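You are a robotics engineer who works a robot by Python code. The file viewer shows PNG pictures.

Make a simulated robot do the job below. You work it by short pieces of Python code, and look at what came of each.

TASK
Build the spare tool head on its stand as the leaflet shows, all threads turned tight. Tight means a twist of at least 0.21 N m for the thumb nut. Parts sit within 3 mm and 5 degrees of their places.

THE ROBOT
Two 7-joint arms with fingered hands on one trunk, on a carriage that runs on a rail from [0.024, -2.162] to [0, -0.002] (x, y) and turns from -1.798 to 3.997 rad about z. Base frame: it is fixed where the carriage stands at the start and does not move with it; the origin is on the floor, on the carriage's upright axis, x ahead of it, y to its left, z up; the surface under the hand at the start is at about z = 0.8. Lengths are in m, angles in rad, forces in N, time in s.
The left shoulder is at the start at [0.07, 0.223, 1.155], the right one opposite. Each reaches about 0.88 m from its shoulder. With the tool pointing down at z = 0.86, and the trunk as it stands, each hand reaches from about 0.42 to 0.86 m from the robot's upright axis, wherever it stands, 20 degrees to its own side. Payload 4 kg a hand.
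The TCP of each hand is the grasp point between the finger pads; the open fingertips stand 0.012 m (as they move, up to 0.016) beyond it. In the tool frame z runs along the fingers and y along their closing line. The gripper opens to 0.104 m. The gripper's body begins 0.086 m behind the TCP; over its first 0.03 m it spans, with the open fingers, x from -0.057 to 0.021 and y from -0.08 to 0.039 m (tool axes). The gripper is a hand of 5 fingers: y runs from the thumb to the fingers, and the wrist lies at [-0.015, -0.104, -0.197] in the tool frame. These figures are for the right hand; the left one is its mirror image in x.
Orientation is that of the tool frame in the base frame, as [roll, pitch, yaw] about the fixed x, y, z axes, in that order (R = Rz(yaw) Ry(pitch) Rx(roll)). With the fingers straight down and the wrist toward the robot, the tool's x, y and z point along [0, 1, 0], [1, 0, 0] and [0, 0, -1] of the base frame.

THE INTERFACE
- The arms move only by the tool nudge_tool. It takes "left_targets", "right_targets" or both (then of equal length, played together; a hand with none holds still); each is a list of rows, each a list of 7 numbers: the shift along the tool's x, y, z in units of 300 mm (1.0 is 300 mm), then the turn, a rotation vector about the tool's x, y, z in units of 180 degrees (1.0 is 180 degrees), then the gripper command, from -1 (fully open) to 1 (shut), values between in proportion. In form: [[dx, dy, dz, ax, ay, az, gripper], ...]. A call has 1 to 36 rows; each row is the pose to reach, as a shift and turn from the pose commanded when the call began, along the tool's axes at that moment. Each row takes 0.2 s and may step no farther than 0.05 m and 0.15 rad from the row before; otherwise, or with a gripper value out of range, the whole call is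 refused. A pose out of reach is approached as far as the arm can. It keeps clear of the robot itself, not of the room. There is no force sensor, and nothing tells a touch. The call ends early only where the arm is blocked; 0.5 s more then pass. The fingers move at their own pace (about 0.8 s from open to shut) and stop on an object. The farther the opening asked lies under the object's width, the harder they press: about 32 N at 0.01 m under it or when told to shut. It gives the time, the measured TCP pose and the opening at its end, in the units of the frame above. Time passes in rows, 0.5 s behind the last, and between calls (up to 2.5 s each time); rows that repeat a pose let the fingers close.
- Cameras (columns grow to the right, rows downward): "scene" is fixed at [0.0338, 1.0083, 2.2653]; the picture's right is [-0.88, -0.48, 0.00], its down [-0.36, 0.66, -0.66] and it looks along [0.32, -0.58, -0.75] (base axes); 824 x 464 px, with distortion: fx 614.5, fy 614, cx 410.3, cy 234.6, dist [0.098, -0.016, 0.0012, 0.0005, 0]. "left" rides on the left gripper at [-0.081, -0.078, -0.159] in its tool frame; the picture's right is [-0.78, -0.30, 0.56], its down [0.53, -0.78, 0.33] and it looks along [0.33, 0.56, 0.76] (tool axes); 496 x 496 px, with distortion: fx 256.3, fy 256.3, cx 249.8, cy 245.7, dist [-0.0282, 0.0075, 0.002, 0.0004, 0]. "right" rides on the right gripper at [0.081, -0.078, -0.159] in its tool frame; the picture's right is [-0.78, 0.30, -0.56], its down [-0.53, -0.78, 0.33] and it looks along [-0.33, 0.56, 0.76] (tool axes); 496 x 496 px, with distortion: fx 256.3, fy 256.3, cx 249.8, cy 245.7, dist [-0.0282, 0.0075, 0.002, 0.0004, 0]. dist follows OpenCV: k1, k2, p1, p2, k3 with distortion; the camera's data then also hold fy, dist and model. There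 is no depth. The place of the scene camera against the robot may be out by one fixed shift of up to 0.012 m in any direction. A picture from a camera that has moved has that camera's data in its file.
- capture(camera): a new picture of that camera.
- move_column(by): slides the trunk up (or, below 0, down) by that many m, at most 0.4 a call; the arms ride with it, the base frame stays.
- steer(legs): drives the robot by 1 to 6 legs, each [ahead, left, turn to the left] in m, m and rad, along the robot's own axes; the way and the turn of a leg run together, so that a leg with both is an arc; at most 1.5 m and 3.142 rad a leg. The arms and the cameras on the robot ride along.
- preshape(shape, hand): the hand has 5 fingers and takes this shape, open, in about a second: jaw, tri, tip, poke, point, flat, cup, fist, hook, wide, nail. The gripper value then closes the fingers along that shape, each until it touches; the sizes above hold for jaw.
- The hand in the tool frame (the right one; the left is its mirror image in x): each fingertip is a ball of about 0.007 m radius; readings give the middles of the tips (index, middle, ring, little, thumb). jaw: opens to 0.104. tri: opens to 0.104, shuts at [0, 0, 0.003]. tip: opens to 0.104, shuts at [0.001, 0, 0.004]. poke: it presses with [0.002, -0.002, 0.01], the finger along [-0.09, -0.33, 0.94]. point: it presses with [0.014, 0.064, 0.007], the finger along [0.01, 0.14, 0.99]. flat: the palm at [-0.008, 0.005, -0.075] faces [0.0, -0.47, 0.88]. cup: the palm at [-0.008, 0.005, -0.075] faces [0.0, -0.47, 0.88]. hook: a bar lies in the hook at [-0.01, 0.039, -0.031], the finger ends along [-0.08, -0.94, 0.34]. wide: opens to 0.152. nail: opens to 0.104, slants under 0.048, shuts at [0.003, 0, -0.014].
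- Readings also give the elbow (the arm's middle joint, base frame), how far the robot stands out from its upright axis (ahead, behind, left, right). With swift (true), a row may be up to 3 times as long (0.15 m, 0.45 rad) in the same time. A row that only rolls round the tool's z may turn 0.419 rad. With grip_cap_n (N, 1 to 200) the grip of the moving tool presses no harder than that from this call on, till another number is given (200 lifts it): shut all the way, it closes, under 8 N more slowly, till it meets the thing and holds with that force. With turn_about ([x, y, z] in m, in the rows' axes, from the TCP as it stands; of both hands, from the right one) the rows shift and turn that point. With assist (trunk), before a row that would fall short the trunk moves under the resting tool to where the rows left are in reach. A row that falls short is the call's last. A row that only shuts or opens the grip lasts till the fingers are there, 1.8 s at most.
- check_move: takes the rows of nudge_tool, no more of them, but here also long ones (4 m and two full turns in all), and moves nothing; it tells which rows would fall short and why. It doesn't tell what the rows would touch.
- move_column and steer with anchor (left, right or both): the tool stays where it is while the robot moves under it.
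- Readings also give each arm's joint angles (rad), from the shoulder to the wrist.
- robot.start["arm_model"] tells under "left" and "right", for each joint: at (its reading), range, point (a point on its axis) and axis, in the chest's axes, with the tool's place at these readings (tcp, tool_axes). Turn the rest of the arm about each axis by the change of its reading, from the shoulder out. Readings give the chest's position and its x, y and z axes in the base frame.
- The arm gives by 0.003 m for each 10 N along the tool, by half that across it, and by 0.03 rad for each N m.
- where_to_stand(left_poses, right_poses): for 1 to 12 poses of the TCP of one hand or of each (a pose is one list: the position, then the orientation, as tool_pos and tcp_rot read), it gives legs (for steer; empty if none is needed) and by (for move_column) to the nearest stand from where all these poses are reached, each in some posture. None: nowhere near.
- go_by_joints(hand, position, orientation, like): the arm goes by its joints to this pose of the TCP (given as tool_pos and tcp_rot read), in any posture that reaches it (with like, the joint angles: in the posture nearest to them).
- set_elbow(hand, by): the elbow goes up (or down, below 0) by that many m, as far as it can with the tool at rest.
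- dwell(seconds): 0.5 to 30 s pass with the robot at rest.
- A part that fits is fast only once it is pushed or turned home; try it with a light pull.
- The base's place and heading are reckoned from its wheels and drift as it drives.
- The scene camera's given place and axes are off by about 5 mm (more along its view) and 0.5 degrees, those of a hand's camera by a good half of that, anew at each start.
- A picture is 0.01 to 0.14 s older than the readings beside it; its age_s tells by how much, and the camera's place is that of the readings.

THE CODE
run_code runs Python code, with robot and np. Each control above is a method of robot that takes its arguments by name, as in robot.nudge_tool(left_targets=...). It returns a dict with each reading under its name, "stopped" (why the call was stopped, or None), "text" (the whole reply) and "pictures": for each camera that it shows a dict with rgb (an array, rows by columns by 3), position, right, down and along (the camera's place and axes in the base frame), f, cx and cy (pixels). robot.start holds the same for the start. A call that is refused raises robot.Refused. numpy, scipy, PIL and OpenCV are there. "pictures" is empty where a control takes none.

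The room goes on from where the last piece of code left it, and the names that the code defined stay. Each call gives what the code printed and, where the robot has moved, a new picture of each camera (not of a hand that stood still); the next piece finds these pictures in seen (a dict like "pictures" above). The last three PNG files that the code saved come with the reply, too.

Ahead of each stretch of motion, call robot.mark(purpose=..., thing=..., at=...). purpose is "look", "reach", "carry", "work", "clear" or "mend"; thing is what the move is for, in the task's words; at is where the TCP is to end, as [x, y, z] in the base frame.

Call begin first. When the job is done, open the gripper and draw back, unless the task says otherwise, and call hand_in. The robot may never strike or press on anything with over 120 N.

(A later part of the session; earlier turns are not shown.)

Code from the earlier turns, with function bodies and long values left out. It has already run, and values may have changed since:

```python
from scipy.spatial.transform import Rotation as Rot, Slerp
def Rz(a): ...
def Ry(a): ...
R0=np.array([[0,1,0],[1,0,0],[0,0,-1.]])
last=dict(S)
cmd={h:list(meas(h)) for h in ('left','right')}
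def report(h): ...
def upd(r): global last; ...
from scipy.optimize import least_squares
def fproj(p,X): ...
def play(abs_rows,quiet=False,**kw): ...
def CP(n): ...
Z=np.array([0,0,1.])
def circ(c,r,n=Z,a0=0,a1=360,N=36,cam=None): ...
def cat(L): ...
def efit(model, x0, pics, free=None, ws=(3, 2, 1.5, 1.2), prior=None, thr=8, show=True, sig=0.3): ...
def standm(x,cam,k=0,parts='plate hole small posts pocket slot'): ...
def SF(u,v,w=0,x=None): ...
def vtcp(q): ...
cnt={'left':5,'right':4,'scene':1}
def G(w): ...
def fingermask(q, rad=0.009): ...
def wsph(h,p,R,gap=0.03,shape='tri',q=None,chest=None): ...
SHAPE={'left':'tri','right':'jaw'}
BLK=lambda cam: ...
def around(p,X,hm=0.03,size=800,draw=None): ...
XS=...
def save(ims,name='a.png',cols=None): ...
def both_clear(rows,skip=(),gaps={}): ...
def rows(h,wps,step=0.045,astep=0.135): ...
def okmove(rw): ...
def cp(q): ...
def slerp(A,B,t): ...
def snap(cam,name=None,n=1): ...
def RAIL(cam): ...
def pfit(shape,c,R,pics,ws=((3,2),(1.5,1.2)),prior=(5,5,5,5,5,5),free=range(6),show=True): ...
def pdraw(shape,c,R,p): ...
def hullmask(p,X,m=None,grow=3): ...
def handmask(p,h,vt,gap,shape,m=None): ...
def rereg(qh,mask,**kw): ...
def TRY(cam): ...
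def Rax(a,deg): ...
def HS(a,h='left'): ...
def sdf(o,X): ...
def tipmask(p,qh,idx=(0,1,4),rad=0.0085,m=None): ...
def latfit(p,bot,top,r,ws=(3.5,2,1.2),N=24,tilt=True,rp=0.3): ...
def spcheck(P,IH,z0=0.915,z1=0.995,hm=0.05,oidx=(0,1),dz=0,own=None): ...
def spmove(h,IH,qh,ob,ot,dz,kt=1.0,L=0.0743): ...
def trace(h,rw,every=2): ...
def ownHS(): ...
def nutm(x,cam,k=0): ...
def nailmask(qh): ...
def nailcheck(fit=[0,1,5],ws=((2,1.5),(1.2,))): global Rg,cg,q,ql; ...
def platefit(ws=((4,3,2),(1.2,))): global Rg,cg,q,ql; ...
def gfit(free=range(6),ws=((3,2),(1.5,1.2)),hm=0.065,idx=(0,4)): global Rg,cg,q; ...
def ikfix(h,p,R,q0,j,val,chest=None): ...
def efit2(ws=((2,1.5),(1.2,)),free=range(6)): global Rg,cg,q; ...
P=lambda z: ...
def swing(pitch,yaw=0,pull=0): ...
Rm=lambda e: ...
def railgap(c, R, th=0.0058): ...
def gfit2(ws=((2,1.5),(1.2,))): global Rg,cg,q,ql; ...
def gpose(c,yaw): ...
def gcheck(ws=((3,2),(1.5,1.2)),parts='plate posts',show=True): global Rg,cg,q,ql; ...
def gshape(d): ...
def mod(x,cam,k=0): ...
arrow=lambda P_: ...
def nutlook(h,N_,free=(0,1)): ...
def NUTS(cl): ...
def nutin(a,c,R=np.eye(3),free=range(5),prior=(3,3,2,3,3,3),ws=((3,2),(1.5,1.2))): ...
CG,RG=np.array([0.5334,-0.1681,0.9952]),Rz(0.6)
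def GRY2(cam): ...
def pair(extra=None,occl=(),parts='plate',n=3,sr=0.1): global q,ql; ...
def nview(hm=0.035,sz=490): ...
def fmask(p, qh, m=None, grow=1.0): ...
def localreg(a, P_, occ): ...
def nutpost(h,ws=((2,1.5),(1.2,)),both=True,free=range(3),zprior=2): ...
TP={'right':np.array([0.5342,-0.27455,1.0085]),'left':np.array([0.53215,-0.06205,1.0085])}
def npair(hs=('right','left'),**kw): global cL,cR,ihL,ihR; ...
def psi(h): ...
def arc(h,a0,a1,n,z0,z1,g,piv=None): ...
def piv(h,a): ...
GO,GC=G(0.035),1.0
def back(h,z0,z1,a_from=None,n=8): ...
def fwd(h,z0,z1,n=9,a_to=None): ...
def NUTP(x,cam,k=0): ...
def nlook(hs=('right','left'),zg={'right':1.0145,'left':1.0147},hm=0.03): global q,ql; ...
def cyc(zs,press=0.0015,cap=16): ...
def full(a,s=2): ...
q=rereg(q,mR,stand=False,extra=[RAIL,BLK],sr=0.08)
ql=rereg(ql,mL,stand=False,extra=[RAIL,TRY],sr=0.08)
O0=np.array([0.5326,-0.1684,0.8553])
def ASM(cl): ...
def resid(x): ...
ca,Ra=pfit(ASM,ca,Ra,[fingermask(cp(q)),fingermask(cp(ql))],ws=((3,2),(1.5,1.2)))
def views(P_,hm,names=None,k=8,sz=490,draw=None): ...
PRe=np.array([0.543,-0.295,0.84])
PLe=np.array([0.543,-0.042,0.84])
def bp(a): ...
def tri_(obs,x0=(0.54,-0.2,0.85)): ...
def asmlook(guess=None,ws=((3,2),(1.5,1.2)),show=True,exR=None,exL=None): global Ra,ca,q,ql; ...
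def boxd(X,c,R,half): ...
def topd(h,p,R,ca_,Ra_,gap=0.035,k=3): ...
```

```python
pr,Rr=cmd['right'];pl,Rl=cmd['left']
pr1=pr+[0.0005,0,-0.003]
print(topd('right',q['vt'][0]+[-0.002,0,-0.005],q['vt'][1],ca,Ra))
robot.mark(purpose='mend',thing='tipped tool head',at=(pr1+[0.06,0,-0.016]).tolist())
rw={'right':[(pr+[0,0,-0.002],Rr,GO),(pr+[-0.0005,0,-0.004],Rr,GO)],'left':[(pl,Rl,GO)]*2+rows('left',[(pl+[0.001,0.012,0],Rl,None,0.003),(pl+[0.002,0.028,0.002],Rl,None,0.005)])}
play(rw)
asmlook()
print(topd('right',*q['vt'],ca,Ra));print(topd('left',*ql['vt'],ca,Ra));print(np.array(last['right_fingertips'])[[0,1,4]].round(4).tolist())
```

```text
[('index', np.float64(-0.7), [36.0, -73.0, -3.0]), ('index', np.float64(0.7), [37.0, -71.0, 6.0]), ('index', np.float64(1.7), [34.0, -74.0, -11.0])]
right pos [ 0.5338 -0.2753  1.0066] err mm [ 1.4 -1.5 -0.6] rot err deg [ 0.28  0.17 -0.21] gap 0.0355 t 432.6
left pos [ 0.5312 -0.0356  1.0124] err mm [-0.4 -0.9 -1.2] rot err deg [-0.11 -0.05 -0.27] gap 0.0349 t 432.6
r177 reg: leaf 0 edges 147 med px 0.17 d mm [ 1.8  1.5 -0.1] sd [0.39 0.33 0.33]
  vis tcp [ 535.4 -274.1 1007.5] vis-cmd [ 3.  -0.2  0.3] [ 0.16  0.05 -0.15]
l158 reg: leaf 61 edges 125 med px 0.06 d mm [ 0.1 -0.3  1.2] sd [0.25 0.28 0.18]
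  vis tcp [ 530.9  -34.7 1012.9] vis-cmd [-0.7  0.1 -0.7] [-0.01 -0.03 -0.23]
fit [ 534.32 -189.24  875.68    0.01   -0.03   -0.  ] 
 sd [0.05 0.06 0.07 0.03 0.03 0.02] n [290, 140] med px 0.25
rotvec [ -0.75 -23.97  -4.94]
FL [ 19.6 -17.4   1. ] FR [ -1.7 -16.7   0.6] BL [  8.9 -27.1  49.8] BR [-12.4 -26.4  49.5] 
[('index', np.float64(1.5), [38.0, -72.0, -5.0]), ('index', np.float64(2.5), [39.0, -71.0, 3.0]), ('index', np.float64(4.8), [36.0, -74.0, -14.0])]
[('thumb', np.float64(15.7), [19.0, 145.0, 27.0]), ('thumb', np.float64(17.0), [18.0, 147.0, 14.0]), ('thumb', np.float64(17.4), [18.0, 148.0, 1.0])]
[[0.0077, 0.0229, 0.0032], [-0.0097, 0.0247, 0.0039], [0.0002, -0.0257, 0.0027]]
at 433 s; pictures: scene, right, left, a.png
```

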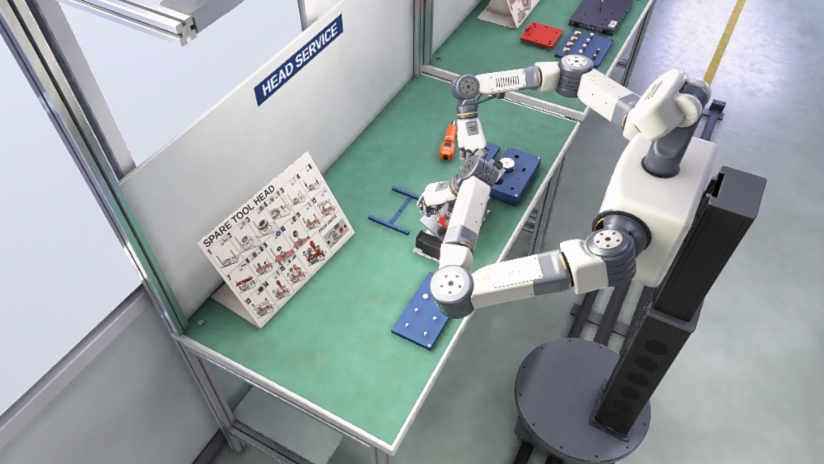

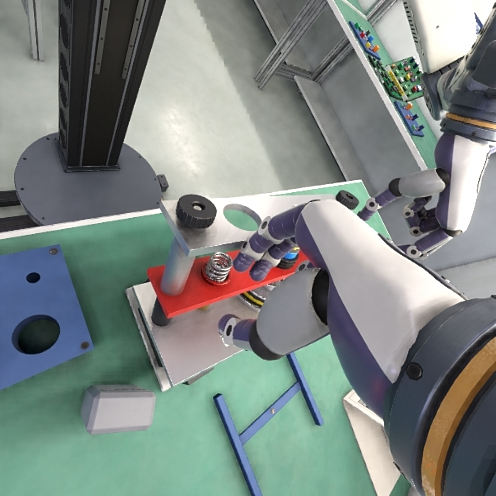

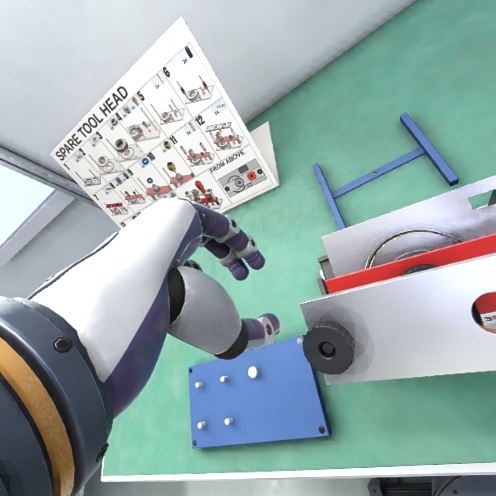

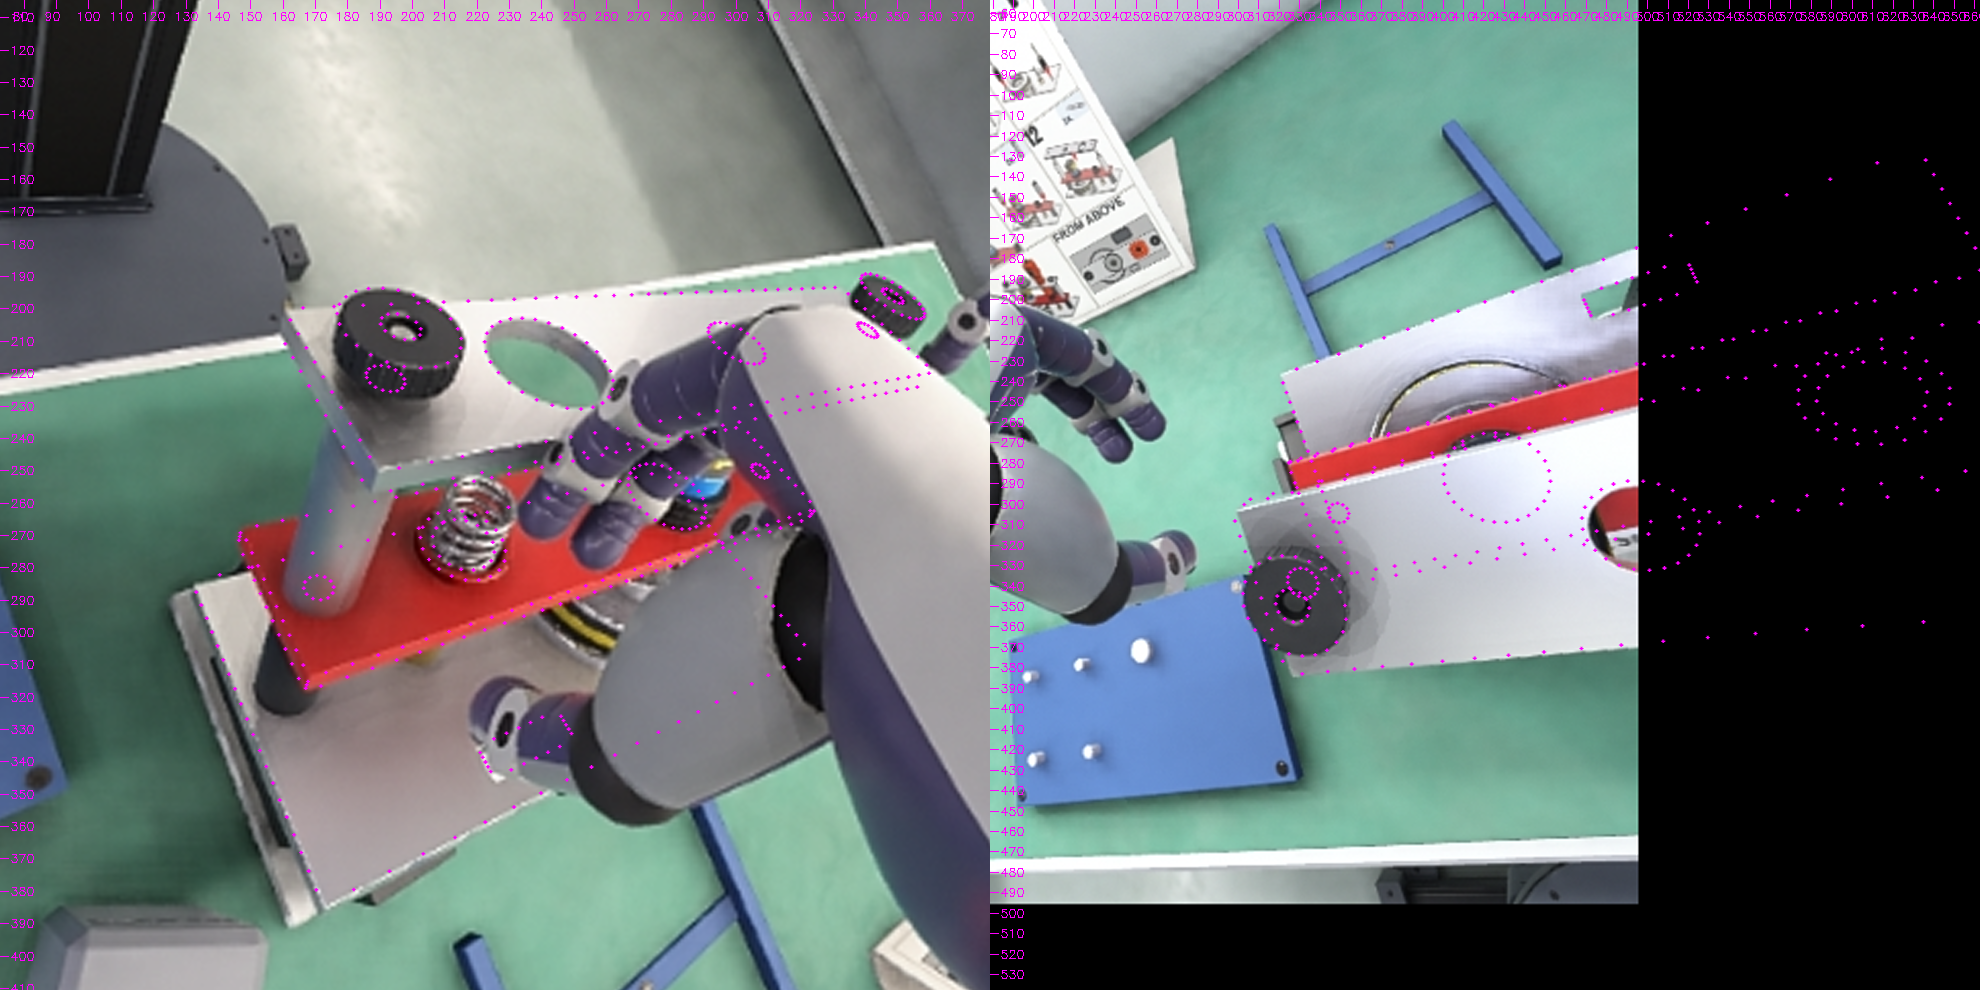

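```python
FLp=ca+Ra@(SF(-50,78.06,-7)-O0);FRp=ca+Ra@(SF(-50,-166.1,-7)-O0);axv=(FLp-FRp)/np.linalg.norm(FLp-FRp)
E0=ca+Ra@(CG+RG@[0.0272,-0.072,0]-O0);pr,Rr=cmd['right'];v,Rv=q['vt'];rws=[]
ths=[1,2.5,4.5,6.5,8.5,10.5,12.5,14.5,16,17.5,19,20.2,21.4,22.4,23.4,24.4]
for th in ths:
    dR=Rax(axv,th);d_=FRp+dR@(E0-FRp)-E0;rws.append((pr+d_,Rr,GO))
    if th in(1,8.5,16,21.4,24.4): print(th,(d_*1e3).round(1),topd('right',v+d_,Rv,FRp+dR@(ca-FRp),dR@Ra,k=2),topd('left',*ql['vt'],FRp+dR@(ca-FRp),dR@Ra,k=1))
rws.append((rws[-1][0]+[0.004,0,0],Rr,GO));rws.append((rws[-1][0]+[0.005,0,0.001],Rr,GO))
both_clear({'right':rws},skip=('postR','postL','grey','silR','silL'));okmove({'right':rws})
```

```text
1 [ 2.9 -0.2 -0.2] [('index', np.float64(1.6), [38.0, -72.0, -5.0]), ('index', np.float64(2.5), [39.0, -71.0, 4.0])] [('thumb', np.float64(15.4), [16.0, 145.0, 28.0])]
8.5 [24.3 -1.9 -3.5] [('index', np.float64(2.5), [39.0, -72.0, -4.0]), ('index', np.float64(2.5), [39.0, -71.0, 5.0])] [('thumb', np.float64(16.7), [-6.0, 147.0, 22.0])]
16 [45.1 -3.5 -9.5] [('index', np.float64(2.5), [39.0, -71.0, 7.0]), ('index', np.float64(3.4), [40.0, -72.0, -2.0])] [('thumb', np.float64(19.4), [-25.0, 148.0, 14.0])]
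21.4 [ 59.5  -4.6 -15.6] [('index', np.float64(2.5), [38.0, -71.0, 8.0]), ('index', np.float64(3.8), [40.0, -72.0, -1.0])] [('thumb', np.float64(22.7), [-40.0, 148.0, 16.0])]
24.4 [ 67.3  -5.2 -19.5] [('index', np.float64(2.5), [38.0, -71.0, 8.0]), ('index', np.float64(4.0), [40.0, -72.0, -0.0])] [('index', np.float64(23.5), [2.0, 151.0, 16.0])]
rows {'right': 18} [(54.3, 'right', 'spring', 'middle', 6), (63.3, 'right', 'red', 'index', 15), (70.4, 'right', 'boss', 'index', 15), (75.1, 'right', 'bit', 'middle', 6), (75.5, 'right', 'spR', 'index', 15)] {'right': 0} {'right': [1.5, 0.4, -1.5, 0.8, 2.1, -1.7, -1.8]}
every row is in reach
at 433 s; pictures: scene
```

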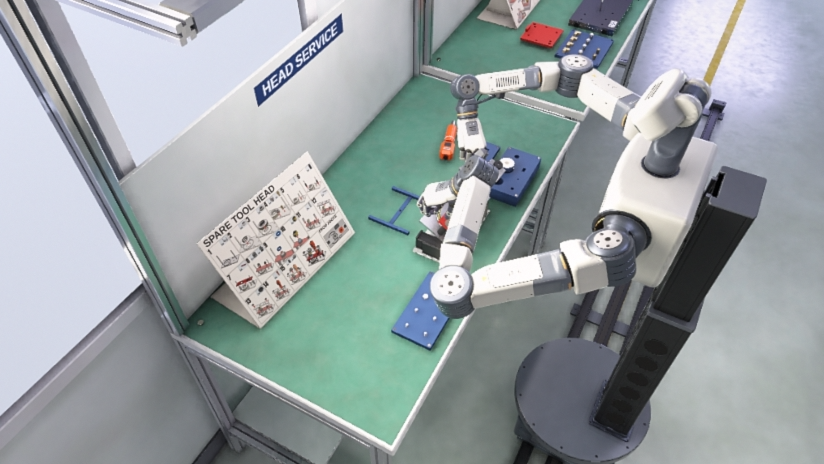

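```python
k=ths.index(16)+1
play({'right':rws[:k]})
dR=Rax(axv,16);ca0,Ra0=ca.copy(),Ra.copy()
asmlook((FRp+dR@(ca0-FRp),dR@Ra0),ws=((5,4),(3,2),(1.5,1.2)))
print(topd('right',*q['vt'],ca,Ra));print(np.array(last['right_fingertips'])[[0,1,4]].round(4).tolist())
```

```text
right pos [ 0.5798 -0.2787  0.9971] err mm [ 2.2 -1.3 -0.6] rot err deg [ 0.23  0.05 -0.21] gap 0.0352 t 434.9
r178 reg: leaf 0 edges 156 med px 0.2 d mm [ 2.3  1.3 -0.8] sd [0.38 0.33 0.26]
  vis tcp [ 582.6 -277.4  997.6] vis-cmd [ 5.1 -0.1 -0. ] [ 0.15 -0.02 -0.21]
l159 reg: leaf 61 edges 103 med px 0.05 d mm [-0.2  0.2  1.2] sd [0.28 0.2  0.22]
  vis tcp [ 531.2  -33.9 1012.6] vis-cmd [-0.4  0.9 -1. ] [-0.05 -0.02 -0.28]
fit [ 538.54 -189.04  862.33    0.      0.03   -0.  ] 
 sd [0.07 0.07 0.07 0.02 0.04 0.02] n [292, 142] med px 0.28
rotvec [-0.9  -6.82 -5.26]
FL [ 18.6 -16.7  -0.2] FR [ -4.  -15.9   2.5] BL [ 17.3 -27.6  14.1] BR [ -5.3 -26.8  16.9] 
[('index', np.float64(3.4), [40.0, -72.0, 6.0]), ('index', np.float64(4.5), [41.0, -74.0, -2.0]), ('index', np.float64(7.1), [37.0, -69.0, 17.0])]
[[0.0088, 0.0247, 0.004], [-0.0097, 0.0247, 0.0039], [0.0002, -0.0257, 0.0027]]
at 435 s; pictures: scene, right, a.png
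```

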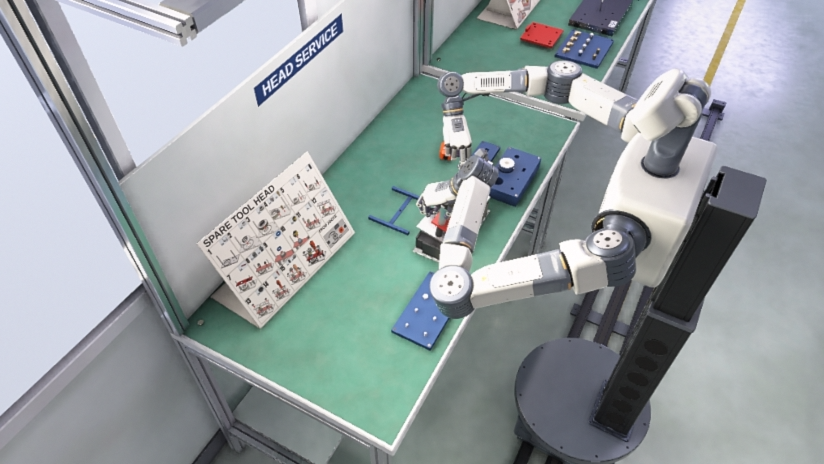

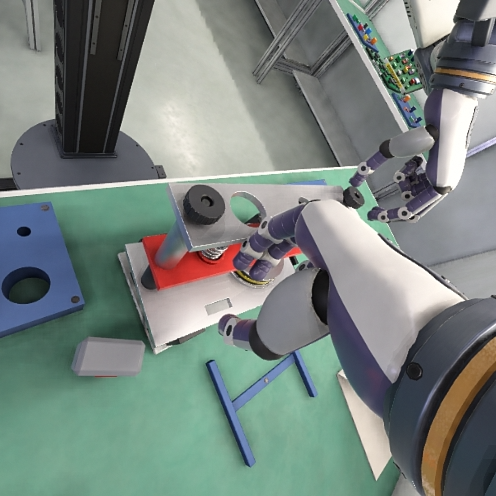

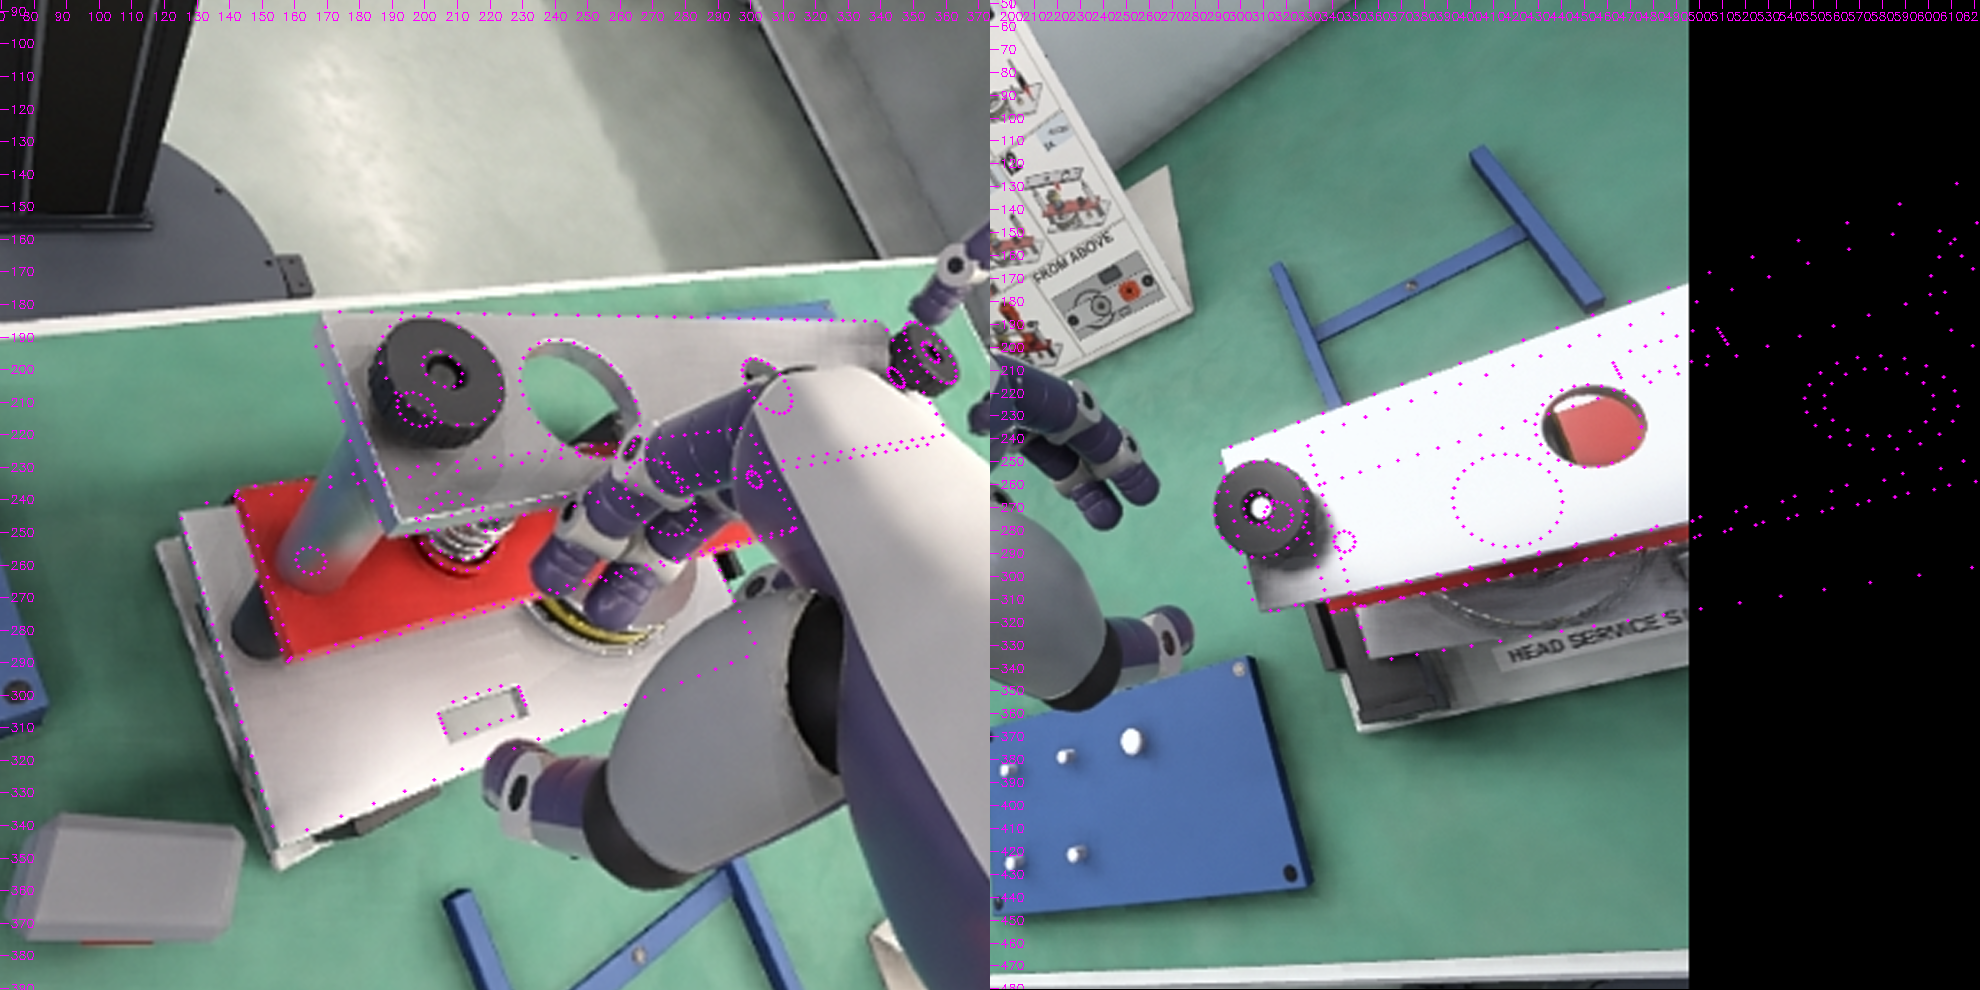

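```python
play({'right':rws[k:]})
asmlook((ca+[0,0,-0.005],Ry(5)@Ra),ws=((6,5,4),(3,2),(1.5,1.2)))
print(topd('right',*q['vt'],ca,Ra));print(np.array(last['right_fingertips'])[[0,1,4]].round(4).tolist())
```

```text
right pos [ 0.6095 -0.2806  0.9888] err mm [ 0.8 -1.5  0.1] rot err deg [0.11 0.1  0.13] gap 0.0355 t 437.1
r179 reg: leaf 0 edges 155 med px 0.26 d mm [1.1 1.  0.8] sd [0.39 0.33 0.26]
  vis tcp [ 610.8 -279.1  988. ] vis-cmd [ 2.  -0.  -0.7] [0.02 0.05 0.05]
l160 reg: leaf 61 edges 98 med px 0.05 d mm [-0.2  0.3  1.2] sd [0.28 0.2  0.22]
  vis tcp [ 530.7  -34.1 1013. ] vis-cmd [-0.9  0.7 -0.6] [-0.04 -0.06 -0.28]
fit [ 540.3  -189.04  860.1     0.02   -0.02   -0.01] 
 sd [0.07 0.07 0.06 0.02 0.03 0.02] n [354, 145] med px 0.35
rotvec [-1.08 -2.99 -5.31]
FL [ 19.7 -16.7   0.1] FR [ -3.1 -15.8   4.2] BL [ 19.1 -27.7   6.5] BR [ -3.6 -26.8  10.6] 
[('index', np.float64(16.8), [53.0, -69.0, 10.0]), ('index', np.float64(18.3), [50.0, -66.0, 21.0]), ('index', np.float64(19.5), [56.0, -73.0, -0.0])]
[[0.0088, 0.0247, 0.004], [-0.0097, 0.0247, 0.0039], [0.0002, -0.0257, 0.0027]]
at 437 s; pictures: scene, right, a.png
```

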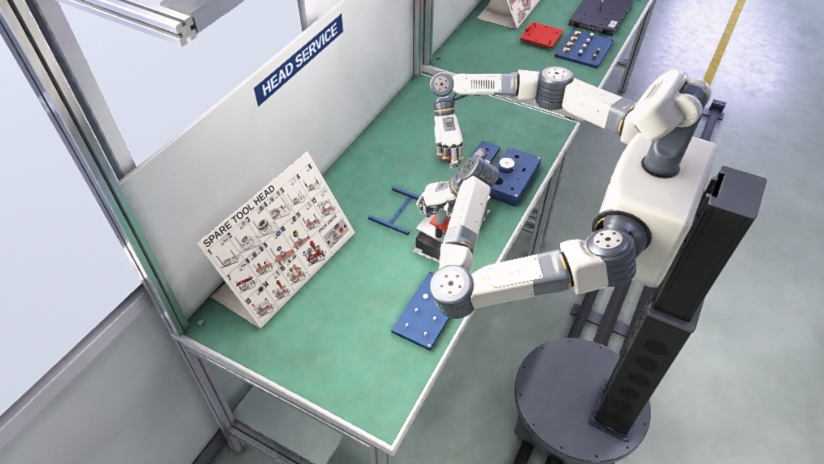

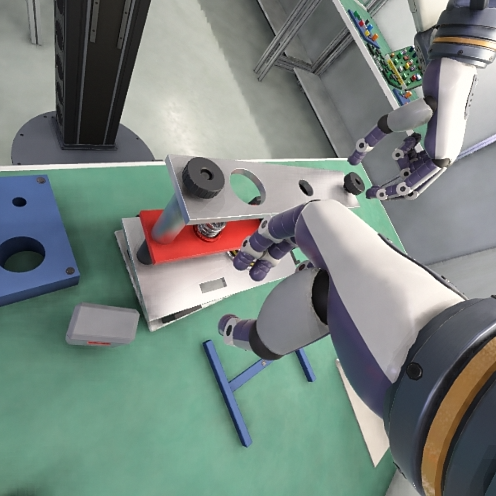

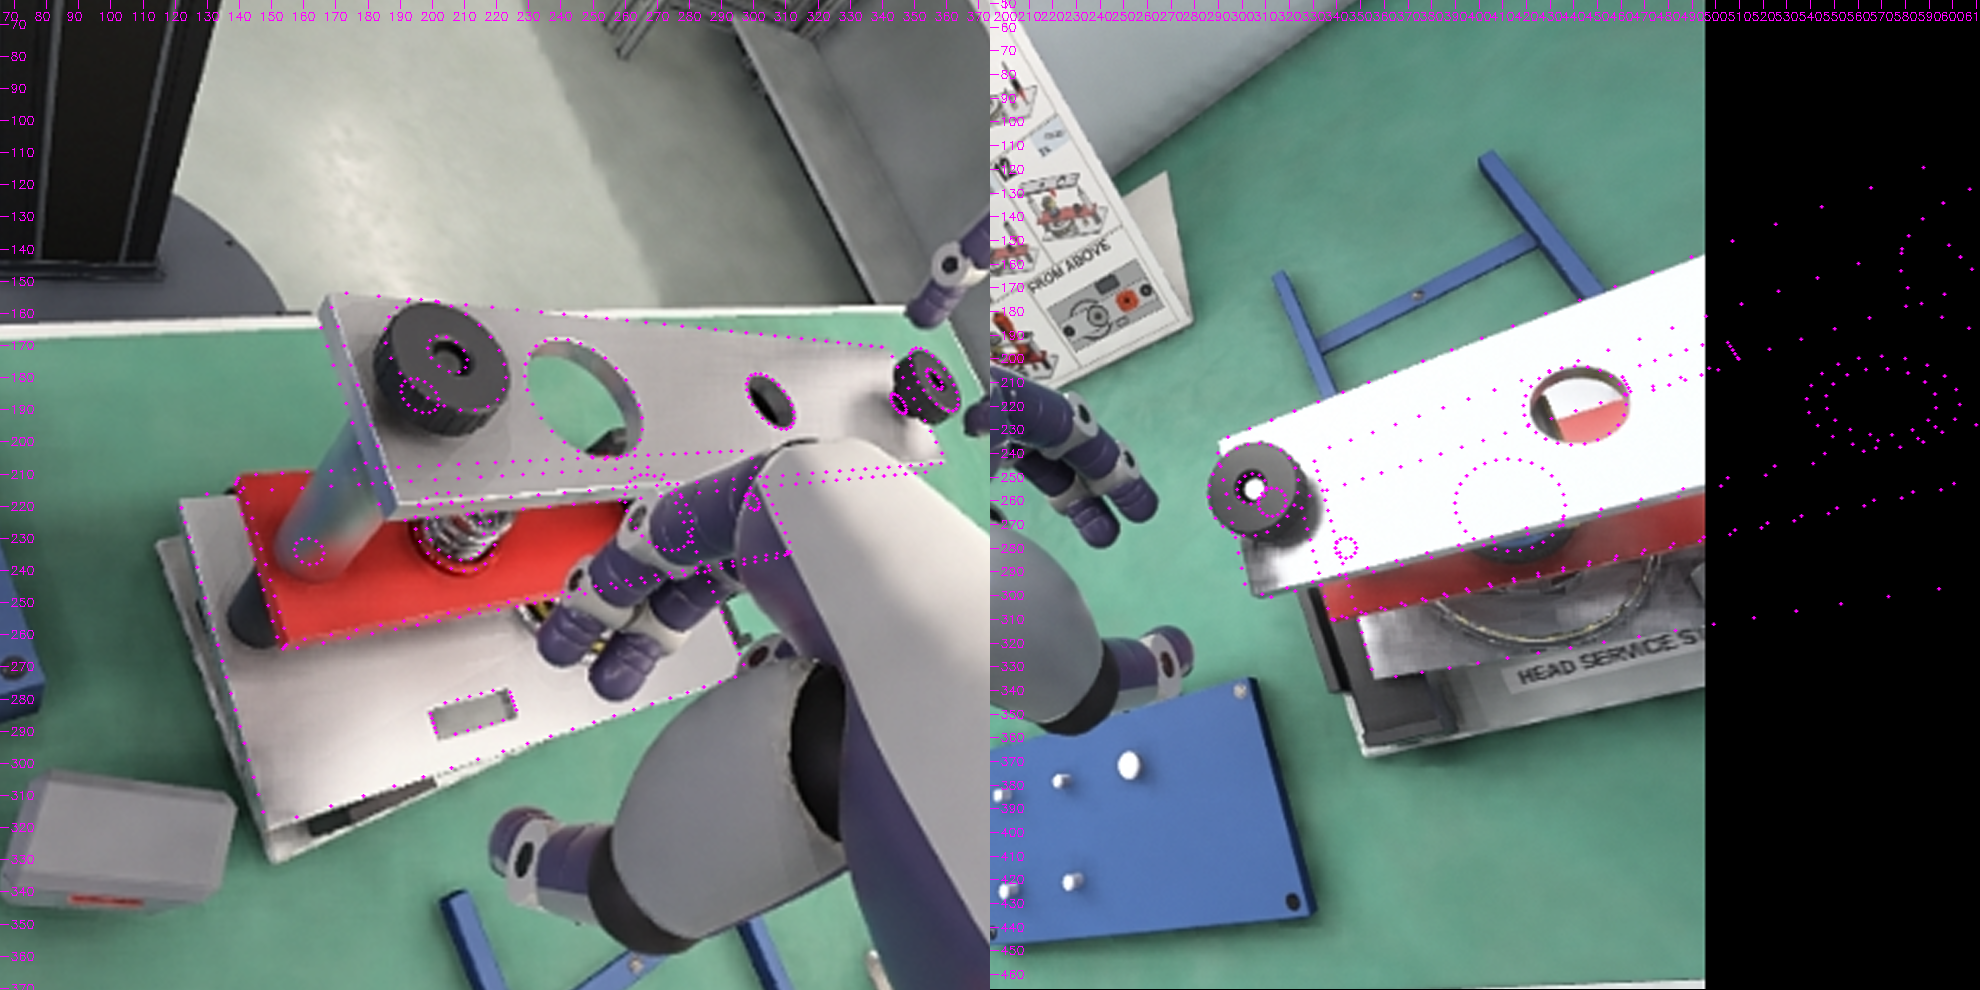

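```python
def nutA(h,pics,z0):
    def m(x,cam,k=0):
        c=ca+Ra@(np.r_[TP[h][:2]+x[:2]/1e3,x[2]/1e3]-O0);n_=Ra[:,2]
        return [circ(c,0.01405,n_,N=28),circ(c,0.0046,n_,N=16)]
    x=efit(m,[0,0,z0*1e3],pics,ws=(3,2,1.2),prior=(0.5,0.5,3),show=False);print(h,x.round(2));return ca+Ra@(np.r_[TP[h][:2]+x[:2]/1e3,x[2]/1e3]-O0),x
NR,xr_=nutA('right',[fingermask(cp(q))],1.0105);NL,xl_=nutA('left',[fingermask(cp(q)),fingermask(cp(ql))],1.012);print(NR,NL)
RgR=Ra@Rz(100)@R0;RgL=Ra@Rz(-85)@R0
IHG={'right':np.array([-0.0005,0.0012,0.0]),'left':np.array([-0.0008,0.0015,0.0])}
gR=NR-RgR@IHG['right'];gL=NL-RgL@IHG['left'];up=Ra[:,2]
pr,Rr=cmd['right'];pl,Rl=cmd['left']
rw={'right':rows('right',[(pr+[0.002,0,0.03],Rr,None),([0.59,-0.284,1.04],slerp(Rr,RgR,0.4),None),(gR+up*0.03+[0.01,0,0],RgR,G(0.04)),(gR+up*0.018,RgR,G(0.04))]),
    'left':rows('left',[(pl+[0,0.003,0.022],Rl,None),(gL+up*0.034+[-0.004,0.025,0],slerp(Rl,RgL,0.5),None),(gL+up*0.028,RgL,G(0.04)),(gL+up*0.018,RgL,G(0.04))],astep=0.14)}
print({h:len(v) for h,v in rw.items()})
both_clear(rw,skip=('postR','postL','grey','silR','silL'));okmove(rw)
for h in rw: print(h,[topd(h,p_,R_,ca,Ra,0.04,1)[0][1] for p_,R_,g_ in rw[h]])
```

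```text
right [   1.12    0.67 1010.89]
left [   0.95    0.27 1012.48]
[ 0.5252 -0.291   1.0173] [ 0.5427 -0.0796  1.0153]
{'right': 7, 'left': 16}
rows {'right': 7, 'left': 16} [(38.9, 'left', 'cube', 'index', 15), (69.7, 'right', 'spring', 'index', 0), (73.2, 'left', 'lenstop', 'index', 15), (76.3, 'right', 'red', 'index', 0), (80.9, 'left', 'bluering', 'index', 15), (83.5, 'right', 'boss', 'index', 0), (89.4, 'right', 'spR', 'index', 0)] {'right': np.float64(0.0001), 'left': np.float64(0.0002)} {'right': [1.5, 0.9, -1.5, 1.7, 2.0, -1.2, -0.9], 'left': [1.3, 0.6, -1.1, 1.6, 1.7, -1.3, -0.7]}
every row is in reach
right [np.float64(24.7), np.float64(23.0), np.float64(26.8), np.float64(19.3), np.float64(15.8), np.float64(17.1), np.float64(7.3)]
left [np.float64(26.9), np.float64(22.2), np.float64(18.5), np.float64(16.1), np.float64(15.2), np.float64(16.0), np.float64(17.9), np.float64(19.9), np.float64(19.0), np.float64(18.2), np.float64(17.4), np.float64(16.7), np.float64(16.0), np.float64(15.7), np.float64(16.6), np.float64(8.3)]
at 437 s; pictures: scene
```

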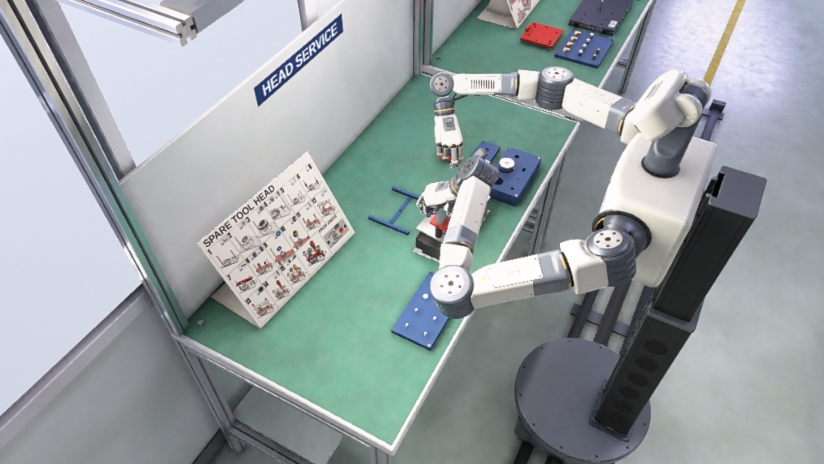

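```python
rw['right']=rows('right',[(pr+[0.002,0,0.03],Rr,None,0.015),([0.59,-0.284,1.04],slerp(Rr,RgR,0.4),None,0.012),(gR+up*0.03+[0.01,0,0],RgR,G(0.04),0.012),(gR+up*0.018,RgR,G(0.04),0.008)])
print({h:len(v) for h,v in rw.items()})
robot.mark(purpose='mend',thing='tool head (back into its stand)',at=gR.tolist())
play(rw)
asmlook(show=False)
def nutsin(show=True):
    global NR,NL
    ims=[]
    for h,a,x in(('right',q,xr_),('left',ql,xl_)):
        c=ca+Ra@(np.r_[TP[h][:2]+x[:2]/1e3,x[2]/1e3]-O0);b=cp(a);b['mask']=fmask(a,a)
        c2,R2=pfit(NUTS,c,Ra,[b],free=range(3),prior=(3,3,0.5,1,1,1),ws=((4,3),(2,1.2)),show=False);v,Rv=a['vt']
        print(h,'nut',(c2*1e3).round(1),'vs head model',((c2-c)*1e3).round(1),'in tool',(Rv.T@(c2-v)*1e3).round(1),'tips',(a['tips'][[0,1,4]]*1e3).round(1).tolist())
        if h=='right': NR=c2
        else: NL=c2
        ims.append(around(a,c2,0.04,800,draw=[pdraw(NUTS,c2,R2,a)]))
    if show: save(ims,'b.png')
nutsin()
```

```text
{'right': 13, 'left': 16}
right pos [ 0.5225 -0.2926  1.0359] err mm [-1.4 -0.8  0.6] rot err deg [-0.13  0.01 -0.24] gap 0.0389 t 440.8
left pos [ 0.5411 -0.0785  1.0316] err mm [-1.4 -0.8 -1.7] rot err deg [-0.09  0.08 -0.14] gap 0.0385 t 440.8
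r180 reg: leaf 16 edges 59 med px 0.14 d mm [ 1.2 -0.1 -0.6] sd [0.38 0.22 0.47]
  vis tcp [ 524.4 -292.4 1035.4] vis-cmd [ 0.5 -0.6  0.1] [-0.08  0.04 -0.24]
l161 reg: leaf 0 edges 118 med px 0.13 d mm [ 1.   0.8 -0.2] sd [0.49 0.31 0.36]
  vis tcp [ 542.5  -75.6 1030.9] vis-cmd [ 0.   2.1 -2.4] [-0.01 -0.01 -0.27]
fit [ 539.98 -189.2   859.99    0.      0.02   -0.03] 
 sd [0.07 0.05 0.06 0.02 0.03 0.02] n [347, 358] med px 0.24
rotvec [-1.02 -2.39 -5.52]
FL [ 19.7 -16.7   0.6] FR [ -3.9 -15.7   4.6] BL [ 19.1 -28.2   5.7] BR [ -4.4 -27.2   9.6] 
right nut [ 526.2 -291.4 1016.8] vs head model [ 0.   0.  -0.4] in tool [-1.   1.4 18.7] tips [[9.1, 26.7, 3.9], [-9.2, 27.4, 3.4], [-0.1, -27.1, 3.0]]
left nut [ 544.5  -80.7 1014. ] vs head model [ 0.1 -0.7 -1.4] in tool [ 1.1  4.7 17.1] tips [[-8.9, 25.9, 4.4], [9.6, 26.7, 3.4], [-0.4, -28.1, 2.8]]
at 441 s; pictures: scene, right, left, b.png
```

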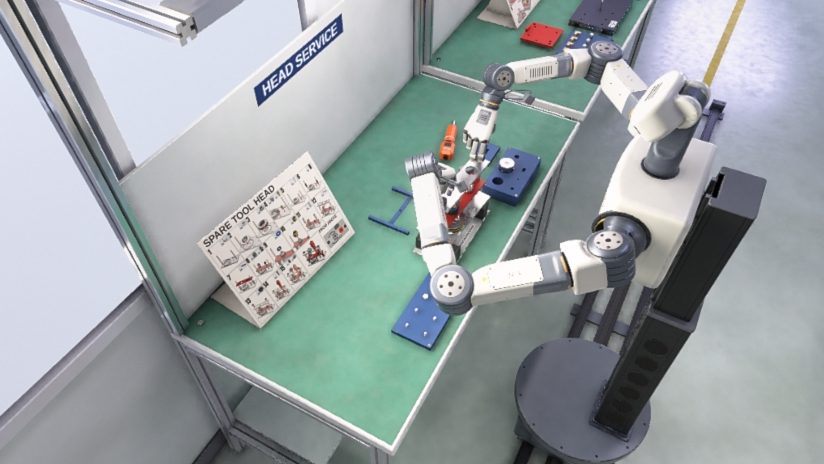

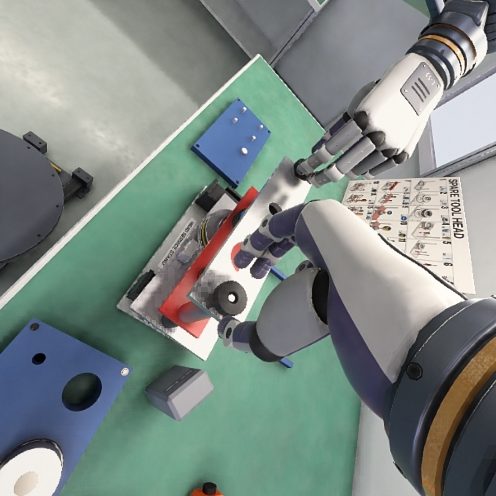

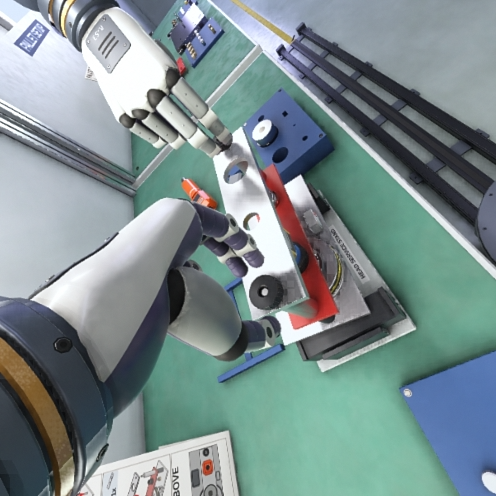

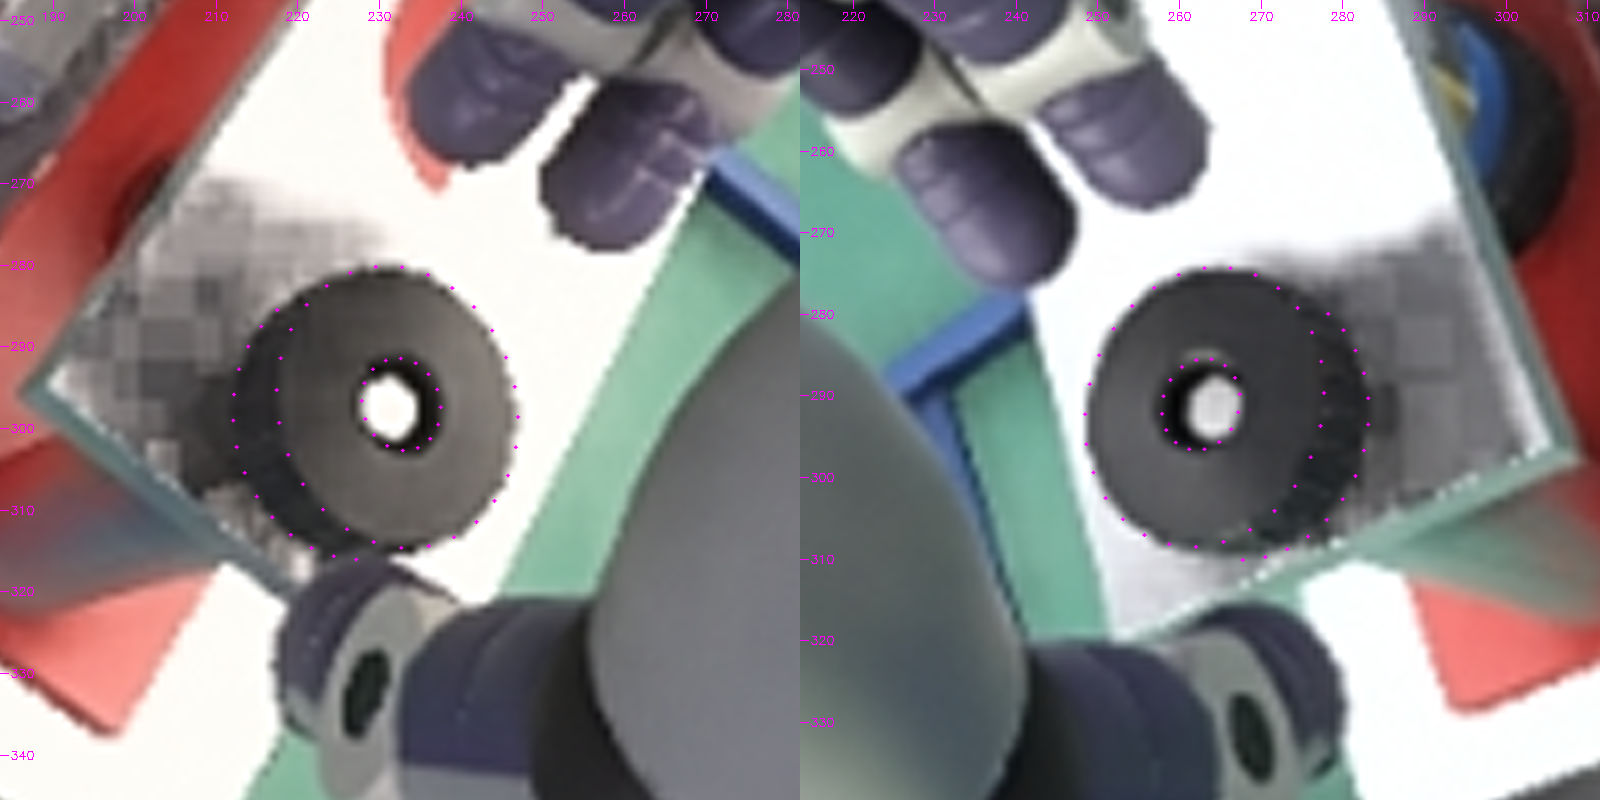

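```python
rw={}
for h,a,c,dz in(('right',q,NR,-0.0008),('left',ql,NL,-0.0012)):
    v,Rv=a['vt'];p,R=cmd[h];tgt=c-Rv@(IHG[h]+[0,0,dz]);p1=p+(tgt-v)
    rw[h]=rows(h,[(p1+up*0.009,R,None),(p1+up*0.003,R,None),(p1,R,G(0.034))])
play(rw)
asmlook(show=False);nutsin()
```

```text
right pos [ 0.5245 -0.2939  1.0159] err mm [-0.8 -1.9  0. ] rot err deg [-0.01  0.02 -0.35] gap 0.0311 t 441.8
left pos [ 0.5439 -0.0805  1.013 ] err mm [-1.5  0.8 -2.1] rot err deg [-0.09  0.08 -0.02] gap 0.0347 t 441.8
r181 reg: leaf 23 edges 60 med px 0.11 d mm [ 1.5  0.2 -0.2] sd [0.35 0.19 0.44]
  vis tcp [ 526.  -292.9 1017.1] vis-cmd [ 0.7 -0.9  1.2] [-0.03  0.08 -0.27]
l162 reg: leaf 0 edges 120 med px 0.14 d mm [1.3 0.4 0.3] sd [0.45 0.3  0.34]
  vis tcp [ 544.6  -78.5 1013.4] vis-cmd [-0.8  2.9 -1.7] [ 0.06 -0.02 -0.15]
fit [ 540.35 -189.14  860.27   -0.02   -0.06   -0.03] 
 sd [0.07 0.05 0.06 0.03 0.03 0.02] n [320, 325] med px 0.26
rotvec [-1.01 -2.58 -5.49]
FL [ 20.  -16.6   0.8] FR [ -3.4 -15.7   4.7] BL [ 19.4 -28.1   6.3] BR [ -4.  -27.1  10.1] 
right nut [ 526.5 -290.8 1016.8] vs head model [ 0.5  0.5 -0.6] in tool [-0.7  2.1  0.2] tips [[7.7, 21.2, 3.1], [-8.5, 21.2, 3.0], [-0.1, -19.4, 1.3]]
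left nut [ 544.2  -80.4 1014.6] vs head model [ 0.  -0.4 -1.1] in tool [-0.4  1.9 -1.1] tips [[-9.4, 23.4, 4.5], [8.1, 23.9, 2.5], [0.2, -21.7, 1.7]]
at 442 s; pictures: scene, right, left, b.png
```

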